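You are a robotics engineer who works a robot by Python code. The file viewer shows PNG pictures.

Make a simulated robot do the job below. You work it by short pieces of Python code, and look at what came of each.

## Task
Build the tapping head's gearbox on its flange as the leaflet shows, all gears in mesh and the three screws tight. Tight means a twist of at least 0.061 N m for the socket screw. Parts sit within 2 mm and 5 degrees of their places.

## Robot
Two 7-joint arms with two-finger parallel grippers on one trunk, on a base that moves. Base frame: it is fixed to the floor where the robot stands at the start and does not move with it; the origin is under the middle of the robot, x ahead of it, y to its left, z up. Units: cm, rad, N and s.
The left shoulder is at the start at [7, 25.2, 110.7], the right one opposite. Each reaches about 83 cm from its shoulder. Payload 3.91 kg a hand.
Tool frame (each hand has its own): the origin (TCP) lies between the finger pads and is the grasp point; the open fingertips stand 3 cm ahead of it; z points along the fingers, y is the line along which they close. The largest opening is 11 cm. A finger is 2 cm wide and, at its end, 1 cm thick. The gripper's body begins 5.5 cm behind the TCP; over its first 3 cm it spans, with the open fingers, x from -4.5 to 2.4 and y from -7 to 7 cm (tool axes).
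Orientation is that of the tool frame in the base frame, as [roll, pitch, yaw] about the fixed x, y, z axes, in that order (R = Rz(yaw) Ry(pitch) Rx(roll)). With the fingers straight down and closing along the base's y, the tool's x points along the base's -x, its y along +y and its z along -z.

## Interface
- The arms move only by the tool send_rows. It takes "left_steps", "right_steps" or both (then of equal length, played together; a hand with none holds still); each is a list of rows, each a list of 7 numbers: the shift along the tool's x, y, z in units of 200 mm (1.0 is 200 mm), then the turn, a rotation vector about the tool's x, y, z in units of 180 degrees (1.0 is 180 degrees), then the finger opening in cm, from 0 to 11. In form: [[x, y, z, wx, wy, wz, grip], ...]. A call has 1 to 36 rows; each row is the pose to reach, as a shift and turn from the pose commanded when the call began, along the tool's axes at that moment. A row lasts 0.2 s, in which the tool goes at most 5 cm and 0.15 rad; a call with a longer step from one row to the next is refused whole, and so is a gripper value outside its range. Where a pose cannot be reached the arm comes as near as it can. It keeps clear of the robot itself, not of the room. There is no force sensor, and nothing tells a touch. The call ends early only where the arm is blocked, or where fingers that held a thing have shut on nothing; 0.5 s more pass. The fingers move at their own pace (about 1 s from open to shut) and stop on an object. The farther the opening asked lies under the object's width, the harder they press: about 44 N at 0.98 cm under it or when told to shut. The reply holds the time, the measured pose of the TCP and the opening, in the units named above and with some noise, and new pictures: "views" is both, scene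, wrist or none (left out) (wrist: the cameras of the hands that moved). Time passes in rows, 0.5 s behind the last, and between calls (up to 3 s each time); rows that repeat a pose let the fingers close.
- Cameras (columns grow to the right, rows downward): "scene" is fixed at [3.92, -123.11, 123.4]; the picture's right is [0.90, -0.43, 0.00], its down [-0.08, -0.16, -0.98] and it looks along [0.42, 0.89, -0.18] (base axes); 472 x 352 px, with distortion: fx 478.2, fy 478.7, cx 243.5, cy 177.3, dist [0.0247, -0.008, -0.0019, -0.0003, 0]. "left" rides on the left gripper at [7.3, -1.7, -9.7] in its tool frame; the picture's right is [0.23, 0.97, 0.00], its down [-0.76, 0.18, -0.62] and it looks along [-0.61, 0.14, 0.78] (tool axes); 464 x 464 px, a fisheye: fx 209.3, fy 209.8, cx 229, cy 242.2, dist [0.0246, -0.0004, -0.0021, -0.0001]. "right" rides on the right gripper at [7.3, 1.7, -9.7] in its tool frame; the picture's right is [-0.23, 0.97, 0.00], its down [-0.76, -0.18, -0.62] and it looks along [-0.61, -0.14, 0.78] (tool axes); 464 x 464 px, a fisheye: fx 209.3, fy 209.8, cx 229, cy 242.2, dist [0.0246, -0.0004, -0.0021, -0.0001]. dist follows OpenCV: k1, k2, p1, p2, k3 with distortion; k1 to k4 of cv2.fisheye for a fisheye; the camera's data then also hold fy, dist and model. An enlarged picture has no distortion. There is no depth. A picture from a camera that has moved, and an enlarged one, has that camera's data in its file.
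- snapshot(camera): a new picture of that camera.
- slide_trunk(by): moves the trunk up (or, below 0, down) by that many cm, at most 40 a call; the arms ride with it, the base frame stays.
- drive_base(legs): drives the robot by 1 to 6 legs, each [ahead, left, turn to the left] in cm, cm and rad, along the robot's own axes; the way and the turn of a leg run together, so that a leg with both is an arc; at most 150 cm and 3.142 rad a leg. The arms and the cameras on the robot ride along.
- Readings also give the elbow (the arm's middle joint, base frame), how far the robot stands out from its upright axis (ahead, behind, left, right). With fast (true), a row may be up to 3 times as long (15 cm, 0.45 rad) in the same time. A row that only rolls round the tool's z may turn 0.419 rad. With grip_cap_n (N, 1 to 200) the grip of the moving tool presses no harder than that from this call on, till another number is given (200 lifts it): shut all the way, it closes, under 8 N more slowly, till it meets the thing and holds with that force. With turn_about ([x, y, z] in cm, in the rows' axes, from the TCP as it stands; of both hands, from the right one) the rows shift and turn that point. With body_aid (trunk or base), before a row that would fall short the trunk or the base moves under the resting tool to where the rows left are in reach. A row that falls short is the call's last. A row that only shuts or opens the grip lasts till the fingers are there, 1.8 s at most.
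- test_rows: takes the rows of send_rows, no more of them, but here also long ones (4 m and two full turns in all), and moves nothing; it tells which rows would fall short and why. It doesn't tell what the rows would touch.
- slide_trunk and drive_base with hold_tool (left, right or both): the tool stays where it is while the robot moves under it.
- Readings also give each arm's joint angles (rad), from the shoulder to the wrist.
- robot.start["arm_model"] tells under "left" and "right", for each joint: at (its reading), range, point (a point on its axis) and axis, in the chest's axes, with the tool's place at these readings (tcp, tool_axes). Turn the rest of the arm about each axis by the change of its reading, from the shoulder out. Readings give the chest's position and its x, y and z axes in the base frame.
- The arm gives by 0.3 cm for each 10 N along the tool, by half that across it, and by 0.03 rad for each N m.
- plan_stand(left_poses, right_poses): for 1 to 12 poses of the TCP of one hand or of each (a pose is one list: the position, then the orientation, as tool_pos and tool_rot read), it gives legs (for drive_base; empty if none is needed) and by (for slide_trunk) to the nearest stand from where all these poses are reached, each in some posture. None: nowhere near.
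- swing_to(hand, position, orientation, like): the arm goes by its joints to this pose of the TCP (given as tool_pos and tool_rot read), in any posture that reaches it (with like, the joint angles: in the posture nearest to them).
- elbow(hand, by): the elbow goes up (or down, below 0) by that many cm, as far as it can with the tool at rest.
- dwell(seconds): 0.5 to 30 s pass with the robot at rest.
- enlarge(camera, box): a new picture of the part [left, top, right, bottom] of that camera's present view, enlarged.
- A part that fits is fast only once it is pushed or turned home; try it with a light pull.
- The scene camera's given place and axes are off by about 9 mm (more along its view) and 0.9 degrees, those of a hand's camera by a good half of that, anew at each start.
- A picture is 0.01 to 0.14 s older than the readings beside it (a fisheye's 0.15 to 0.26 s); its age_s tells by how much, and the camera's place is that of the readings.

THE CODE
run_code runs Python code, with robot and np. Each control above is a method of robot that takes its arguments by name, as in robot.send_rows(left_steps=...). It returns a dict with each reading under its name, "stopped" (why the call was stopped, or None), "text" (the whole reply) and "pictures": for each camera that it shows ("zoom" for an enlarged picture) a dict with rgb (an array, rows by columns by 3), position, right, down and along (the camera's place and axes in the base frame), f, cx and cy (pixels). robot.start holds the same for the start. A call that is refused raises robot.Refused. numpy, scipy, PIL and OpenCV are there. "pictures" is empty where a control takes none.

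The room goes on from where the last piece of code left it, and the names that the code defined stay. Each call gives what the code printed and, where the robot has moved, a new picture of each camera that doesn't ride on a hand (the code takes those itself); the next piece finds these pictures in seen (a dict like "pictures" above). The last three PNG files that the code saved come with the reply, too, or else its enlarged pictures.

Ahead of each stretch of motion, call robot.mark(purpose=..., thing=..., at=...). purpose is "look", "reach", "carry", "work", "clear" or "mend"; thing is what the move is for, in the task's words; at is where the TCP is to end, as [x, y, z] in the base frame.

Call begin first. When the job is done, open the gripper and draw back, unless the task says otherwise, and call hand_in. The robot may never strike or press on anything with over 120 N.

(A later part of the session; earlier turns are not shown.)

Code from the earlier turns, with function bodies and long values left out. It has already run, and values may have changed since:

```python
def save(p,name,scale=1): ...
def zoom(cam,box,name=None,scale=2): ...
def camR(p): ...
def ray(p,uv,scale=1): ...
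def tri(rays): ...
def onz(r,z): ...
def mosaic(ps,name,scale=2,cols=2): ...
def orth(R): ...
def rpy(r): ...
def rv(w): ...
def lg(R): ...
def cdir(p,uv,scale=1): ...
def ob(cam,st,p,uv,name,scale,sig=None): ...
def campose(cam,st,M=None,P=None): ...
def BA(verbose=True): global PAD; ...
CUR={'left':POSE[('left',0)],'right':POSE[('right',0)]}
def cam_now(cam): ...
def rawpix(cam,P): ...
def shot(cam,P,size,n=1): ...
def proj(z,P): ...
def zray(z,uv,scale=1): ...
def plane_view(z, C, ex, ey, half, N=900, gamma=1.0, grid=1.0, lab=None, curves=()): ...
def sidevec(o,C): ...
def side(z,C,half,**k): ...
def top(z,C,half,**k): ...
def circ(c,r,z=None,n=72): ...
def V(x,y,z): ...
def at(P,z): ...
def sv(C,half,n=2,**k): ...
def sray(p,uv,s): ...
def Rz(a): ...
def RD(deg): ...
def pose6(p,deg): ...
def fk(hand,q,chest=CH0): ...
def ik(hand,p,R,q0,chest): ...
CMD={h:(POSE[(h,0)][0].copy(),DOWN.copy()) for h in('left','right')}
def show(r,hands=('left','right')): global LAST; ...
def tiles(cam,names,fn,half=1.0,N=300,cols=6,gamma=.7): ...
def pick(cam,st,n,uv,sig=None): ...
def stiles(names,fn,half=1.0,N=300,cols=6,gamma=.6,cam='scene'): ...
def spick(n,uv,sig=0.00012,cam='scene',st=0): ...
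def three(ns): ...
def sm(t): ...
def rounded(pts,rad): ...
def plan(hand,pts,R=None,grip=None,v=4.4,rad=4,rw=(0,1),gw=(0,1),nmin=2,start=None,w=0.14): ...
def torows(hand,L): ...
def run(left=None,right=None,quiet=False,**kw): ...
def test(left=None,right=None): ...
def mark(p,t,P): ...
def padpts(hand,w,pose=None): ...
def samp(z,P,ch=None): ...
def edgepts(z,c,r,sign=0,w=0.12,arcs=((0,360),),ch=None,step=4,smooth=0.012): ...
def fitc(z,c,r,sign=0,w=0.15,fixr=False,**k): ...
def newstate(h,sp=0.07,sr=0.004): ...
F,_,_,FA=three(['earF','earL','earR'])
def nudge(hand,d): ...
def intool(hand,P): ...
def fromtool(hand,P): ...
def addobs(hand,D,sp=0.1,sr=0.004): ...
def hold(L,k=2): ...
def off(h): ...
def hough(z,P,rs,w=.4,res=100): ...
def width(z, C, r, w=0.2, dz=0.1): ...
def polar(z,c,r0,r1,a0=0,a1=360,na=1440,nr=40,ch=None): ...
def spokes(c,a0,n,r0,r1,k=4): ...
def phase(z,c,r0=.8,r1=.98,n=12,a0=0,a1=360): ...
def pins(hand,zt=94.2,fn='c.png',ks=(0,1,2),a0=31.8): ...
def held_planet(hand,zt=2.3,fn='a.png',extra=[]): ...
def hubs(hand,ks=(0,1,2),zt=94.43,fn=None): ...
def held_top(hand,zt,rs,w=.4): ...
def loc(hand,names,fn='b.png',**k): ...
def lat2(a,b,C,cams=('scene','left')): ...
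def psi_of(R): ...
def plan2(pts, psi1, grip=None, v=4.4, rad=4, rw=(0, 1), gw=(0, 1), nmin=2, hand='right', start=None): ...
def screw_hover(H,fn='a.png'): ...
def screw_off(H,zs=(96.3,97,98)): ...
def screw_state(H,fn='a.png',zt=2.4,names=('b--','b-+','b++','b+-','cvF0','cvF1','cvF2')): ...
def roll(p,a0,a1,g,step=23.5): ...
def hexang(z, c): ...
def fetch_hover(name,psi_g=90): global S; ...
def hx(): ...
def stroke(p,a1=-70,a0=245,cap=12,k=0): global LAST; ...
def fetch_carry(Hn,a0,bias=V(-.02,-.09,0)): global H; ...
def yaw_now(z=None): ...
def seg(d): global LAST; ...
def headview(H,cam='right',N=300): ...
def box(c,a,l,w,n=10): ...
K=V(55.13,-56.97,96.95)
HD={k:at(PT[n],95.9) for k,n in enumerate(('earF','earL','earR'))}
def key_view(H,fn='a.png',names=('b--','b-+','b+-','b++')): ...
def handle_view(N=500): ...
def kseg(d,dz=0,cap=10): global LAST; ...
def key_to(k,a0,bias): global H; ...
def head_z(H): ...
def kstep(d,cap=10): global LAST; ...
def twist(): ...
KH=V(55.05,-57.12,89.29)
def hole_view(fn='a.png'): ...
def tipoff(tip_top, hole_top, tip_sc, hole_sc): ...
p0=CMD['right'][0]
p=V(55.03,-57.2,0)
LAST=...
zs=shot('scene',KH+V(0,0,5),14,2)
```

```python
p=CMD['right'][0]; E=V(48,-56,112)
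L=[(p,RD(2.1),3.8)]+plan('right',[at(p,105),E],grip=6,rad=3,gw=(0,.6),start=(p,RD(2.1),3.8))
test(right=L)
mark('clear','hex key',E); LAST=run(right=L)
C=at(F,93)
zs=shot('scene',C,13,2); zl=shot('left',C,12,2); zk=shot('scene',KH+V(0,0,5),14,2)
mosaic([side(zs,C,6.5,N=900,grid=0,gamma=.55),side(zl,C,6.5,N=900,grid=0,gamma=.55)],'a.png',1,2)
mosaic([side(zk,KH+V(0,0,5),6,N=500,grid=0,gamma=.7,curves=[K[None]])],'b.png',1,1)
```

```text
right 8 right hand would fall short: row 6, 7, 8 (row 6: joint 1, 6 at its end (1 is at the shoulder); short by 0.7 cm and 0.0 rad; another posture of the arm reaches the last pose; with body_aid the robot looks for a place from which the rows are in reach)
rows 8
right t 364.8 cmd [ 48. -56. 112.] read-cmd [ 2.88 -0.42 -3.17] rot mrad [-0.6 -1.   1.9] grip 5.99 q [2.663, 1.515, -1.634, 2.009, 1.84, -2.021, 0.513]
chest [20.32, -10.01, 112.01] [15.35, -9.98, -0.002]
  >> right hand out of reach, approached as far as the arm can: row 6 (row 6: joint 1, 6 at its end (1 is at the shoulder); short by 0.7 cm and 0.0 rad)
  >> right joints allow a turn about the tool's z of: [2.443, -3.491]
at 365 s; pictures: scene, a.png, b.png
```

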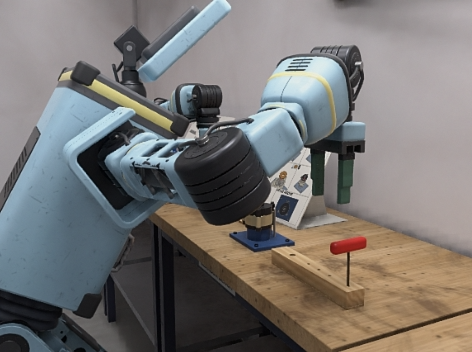

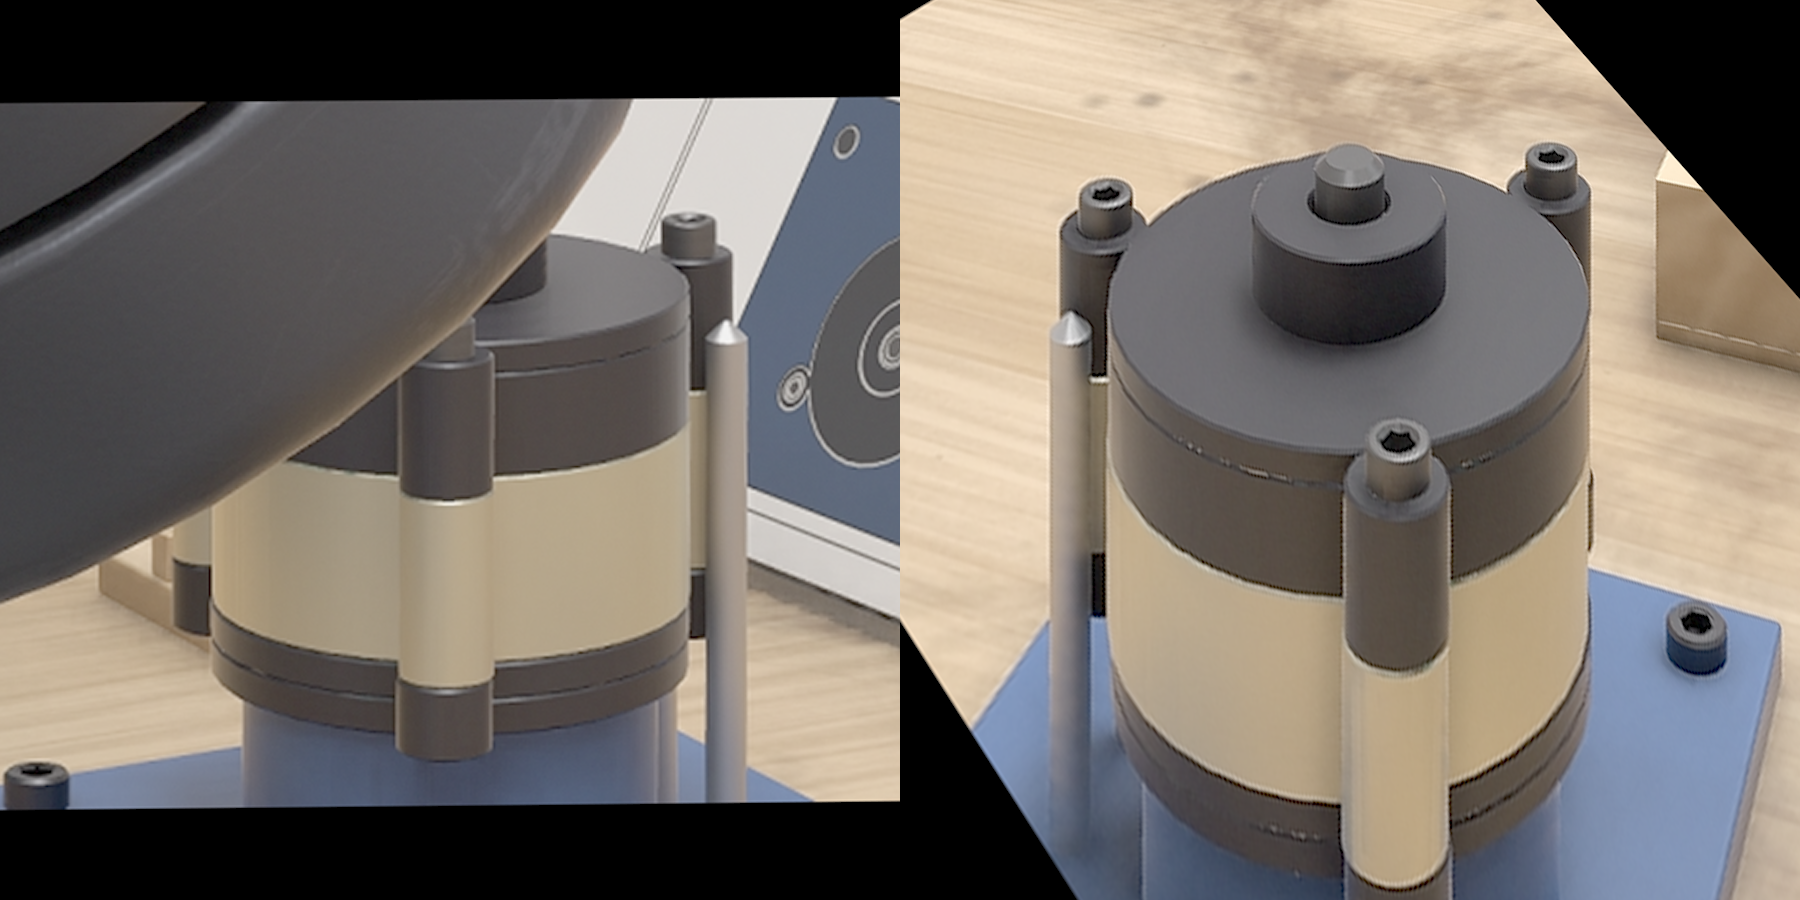

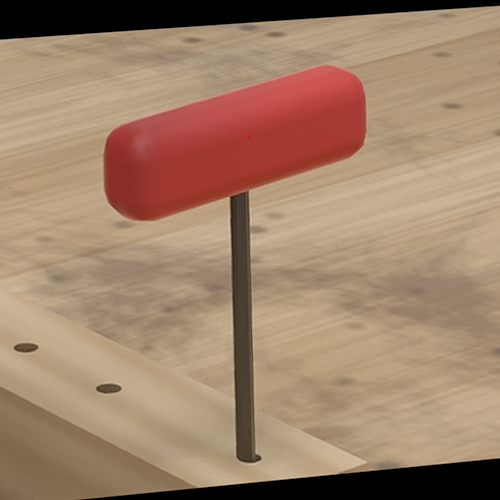

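```python
CMD['right']=(np.array(LAST['right_tool_pos']),RD(2.1)); CUR['right']=CMD['right']
ims=[]
for k in (0,1,2):
    z=shot('left',HD[k],3,2); ims.append(top(z,HD[k]-V(0,0,.03),.9,N=500,grid=0,gamma=.5))
mosaic(ims,'a.png',1,3)
from PIL import Image
a=robot.snapshot(camera='left')['pictures']['left']['rgb']; b=robot.snapshot(camera='right')['pictures']['right']['rgb']
Image.fromarray(np.hstack([a,b]).astype(np.uint8)).resize((1856,928),Image.LANCZOS).save('b.png')
print(LAST['text'][:1200])
```

```text
time: 364.8
left_tool_pos: [53.03, 7.89, 103.01]
left_tool_rot: [-3.141, -0.001, 2.799]
left_grip_width: 5.18
left_joint angles: [2.217, 0.817, -1.34, 2.231, -1.288, 1.77, -2.028]
left_elbow: [46.9, 37.16, 115.27]
right_tool_pos: [50.88, -56.42, 108.83]
right_tool_rot: [-3.141, 0.001, -3.103]
right_grip_width: 5.99
right_joint angles: [2.663, 1.515, -1.634, 2.009, 1.84, -2.021, 0.513]
right_elbow: [25.95, -68.34, 113.44]
right hand out of reach, approached as far as the arm can: row 6 (row 6: joint 1, 6 at its end (1 is at the shoulder); short by 0.7 cm and 0.0 rad)
right joints allow a turn about the tool's z of: [2.443, -3.491]
trunk travel left (down, up): [-37.1, 14.3]
robot x, y, heading: [15.35, -9.98, -0.002]
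stands out: [42.6, 30.0, 54.4, 64.8]
chest position: [20.32, -10.01, 112.01]
chest axes: [[0.8744, -0.0029, -0.4853], [0.0033, 1.0, 0.0], [0.4853, -0.0016, 0.8744]]
at 365 s; pictures: a.png, b.png
```

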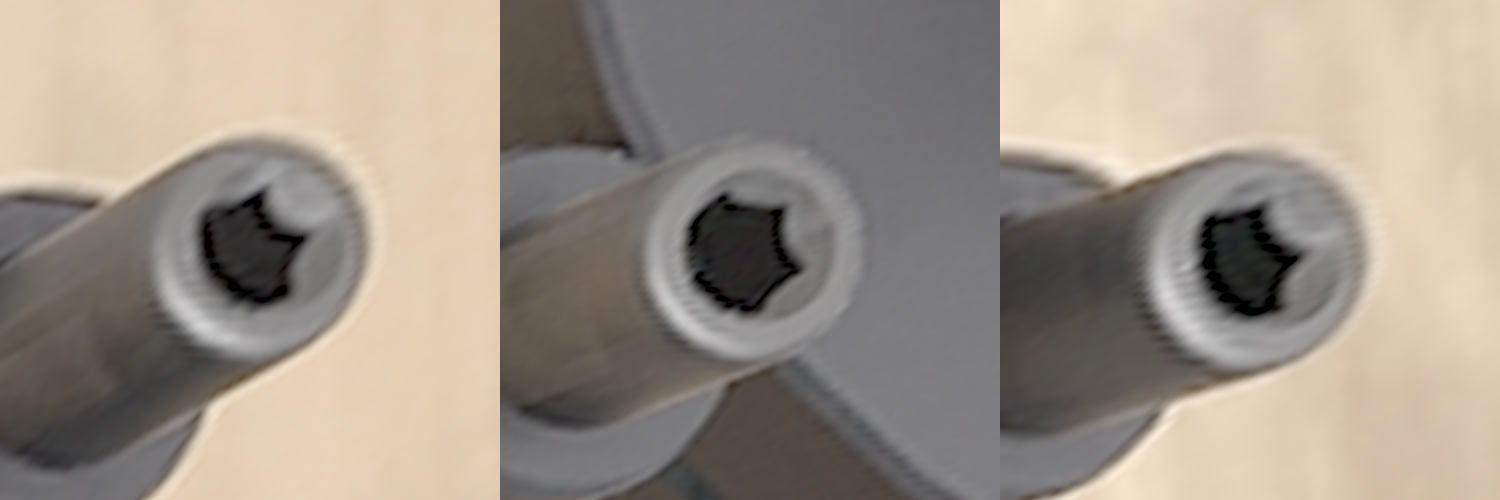

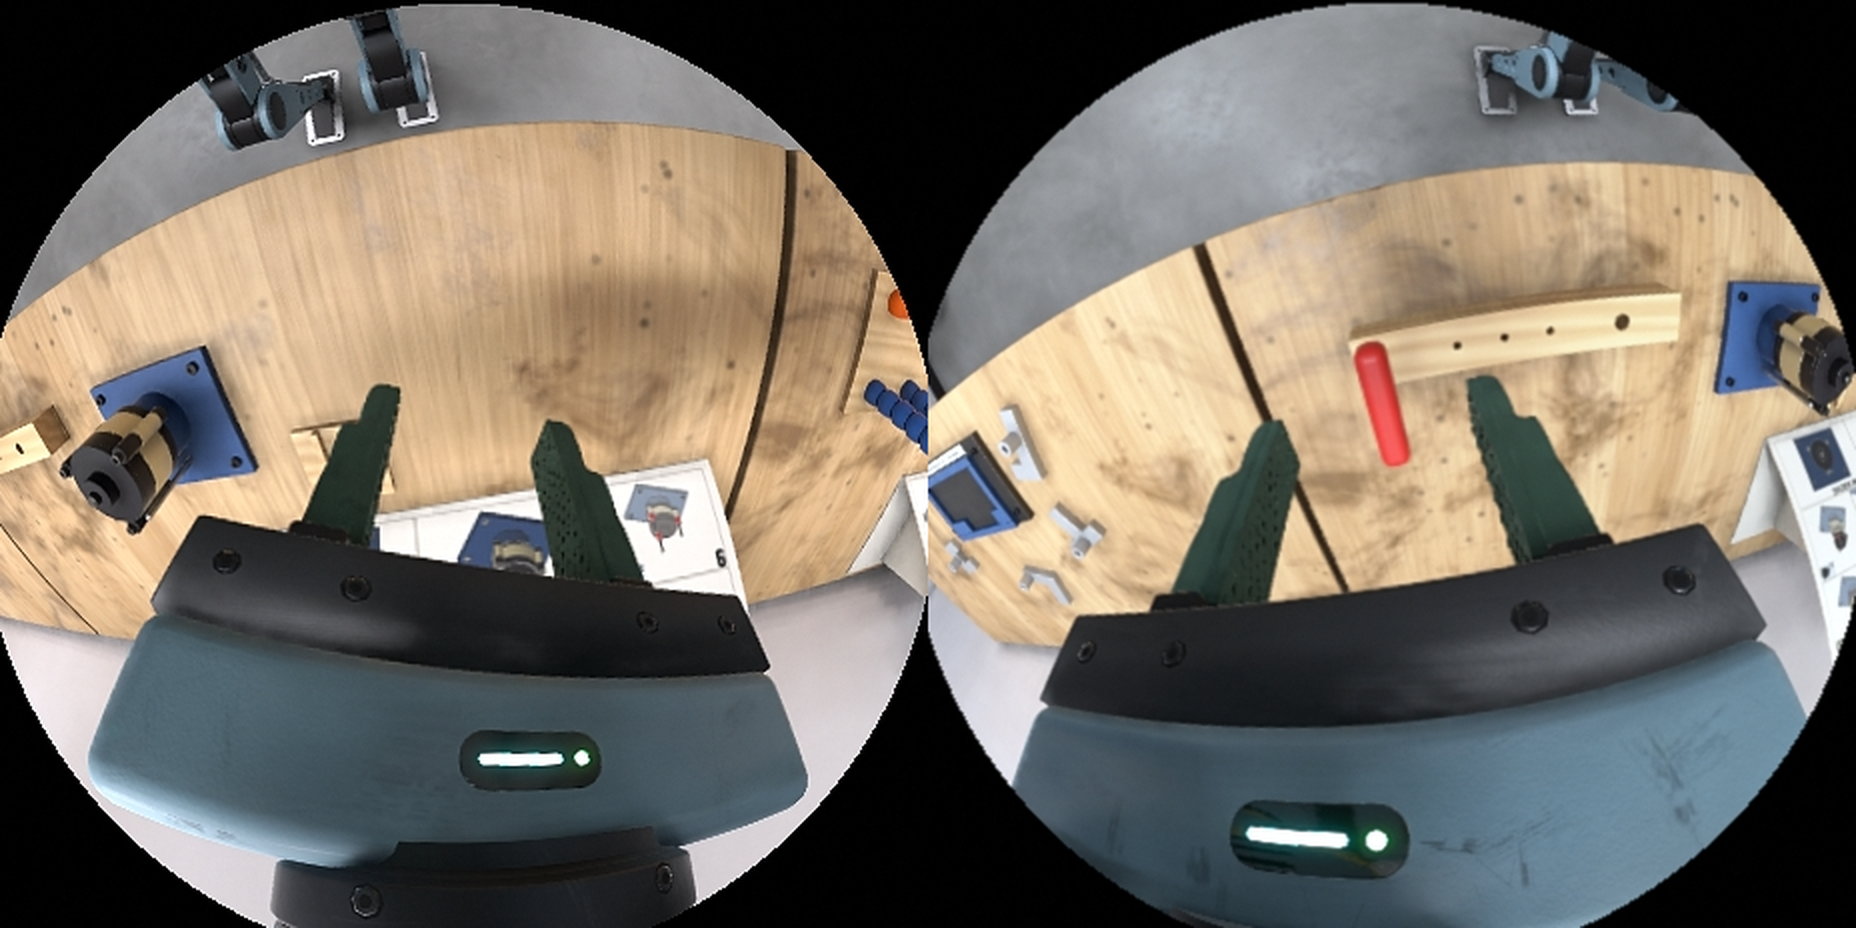

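Request:
hand_in()

```text
Handed in.
```

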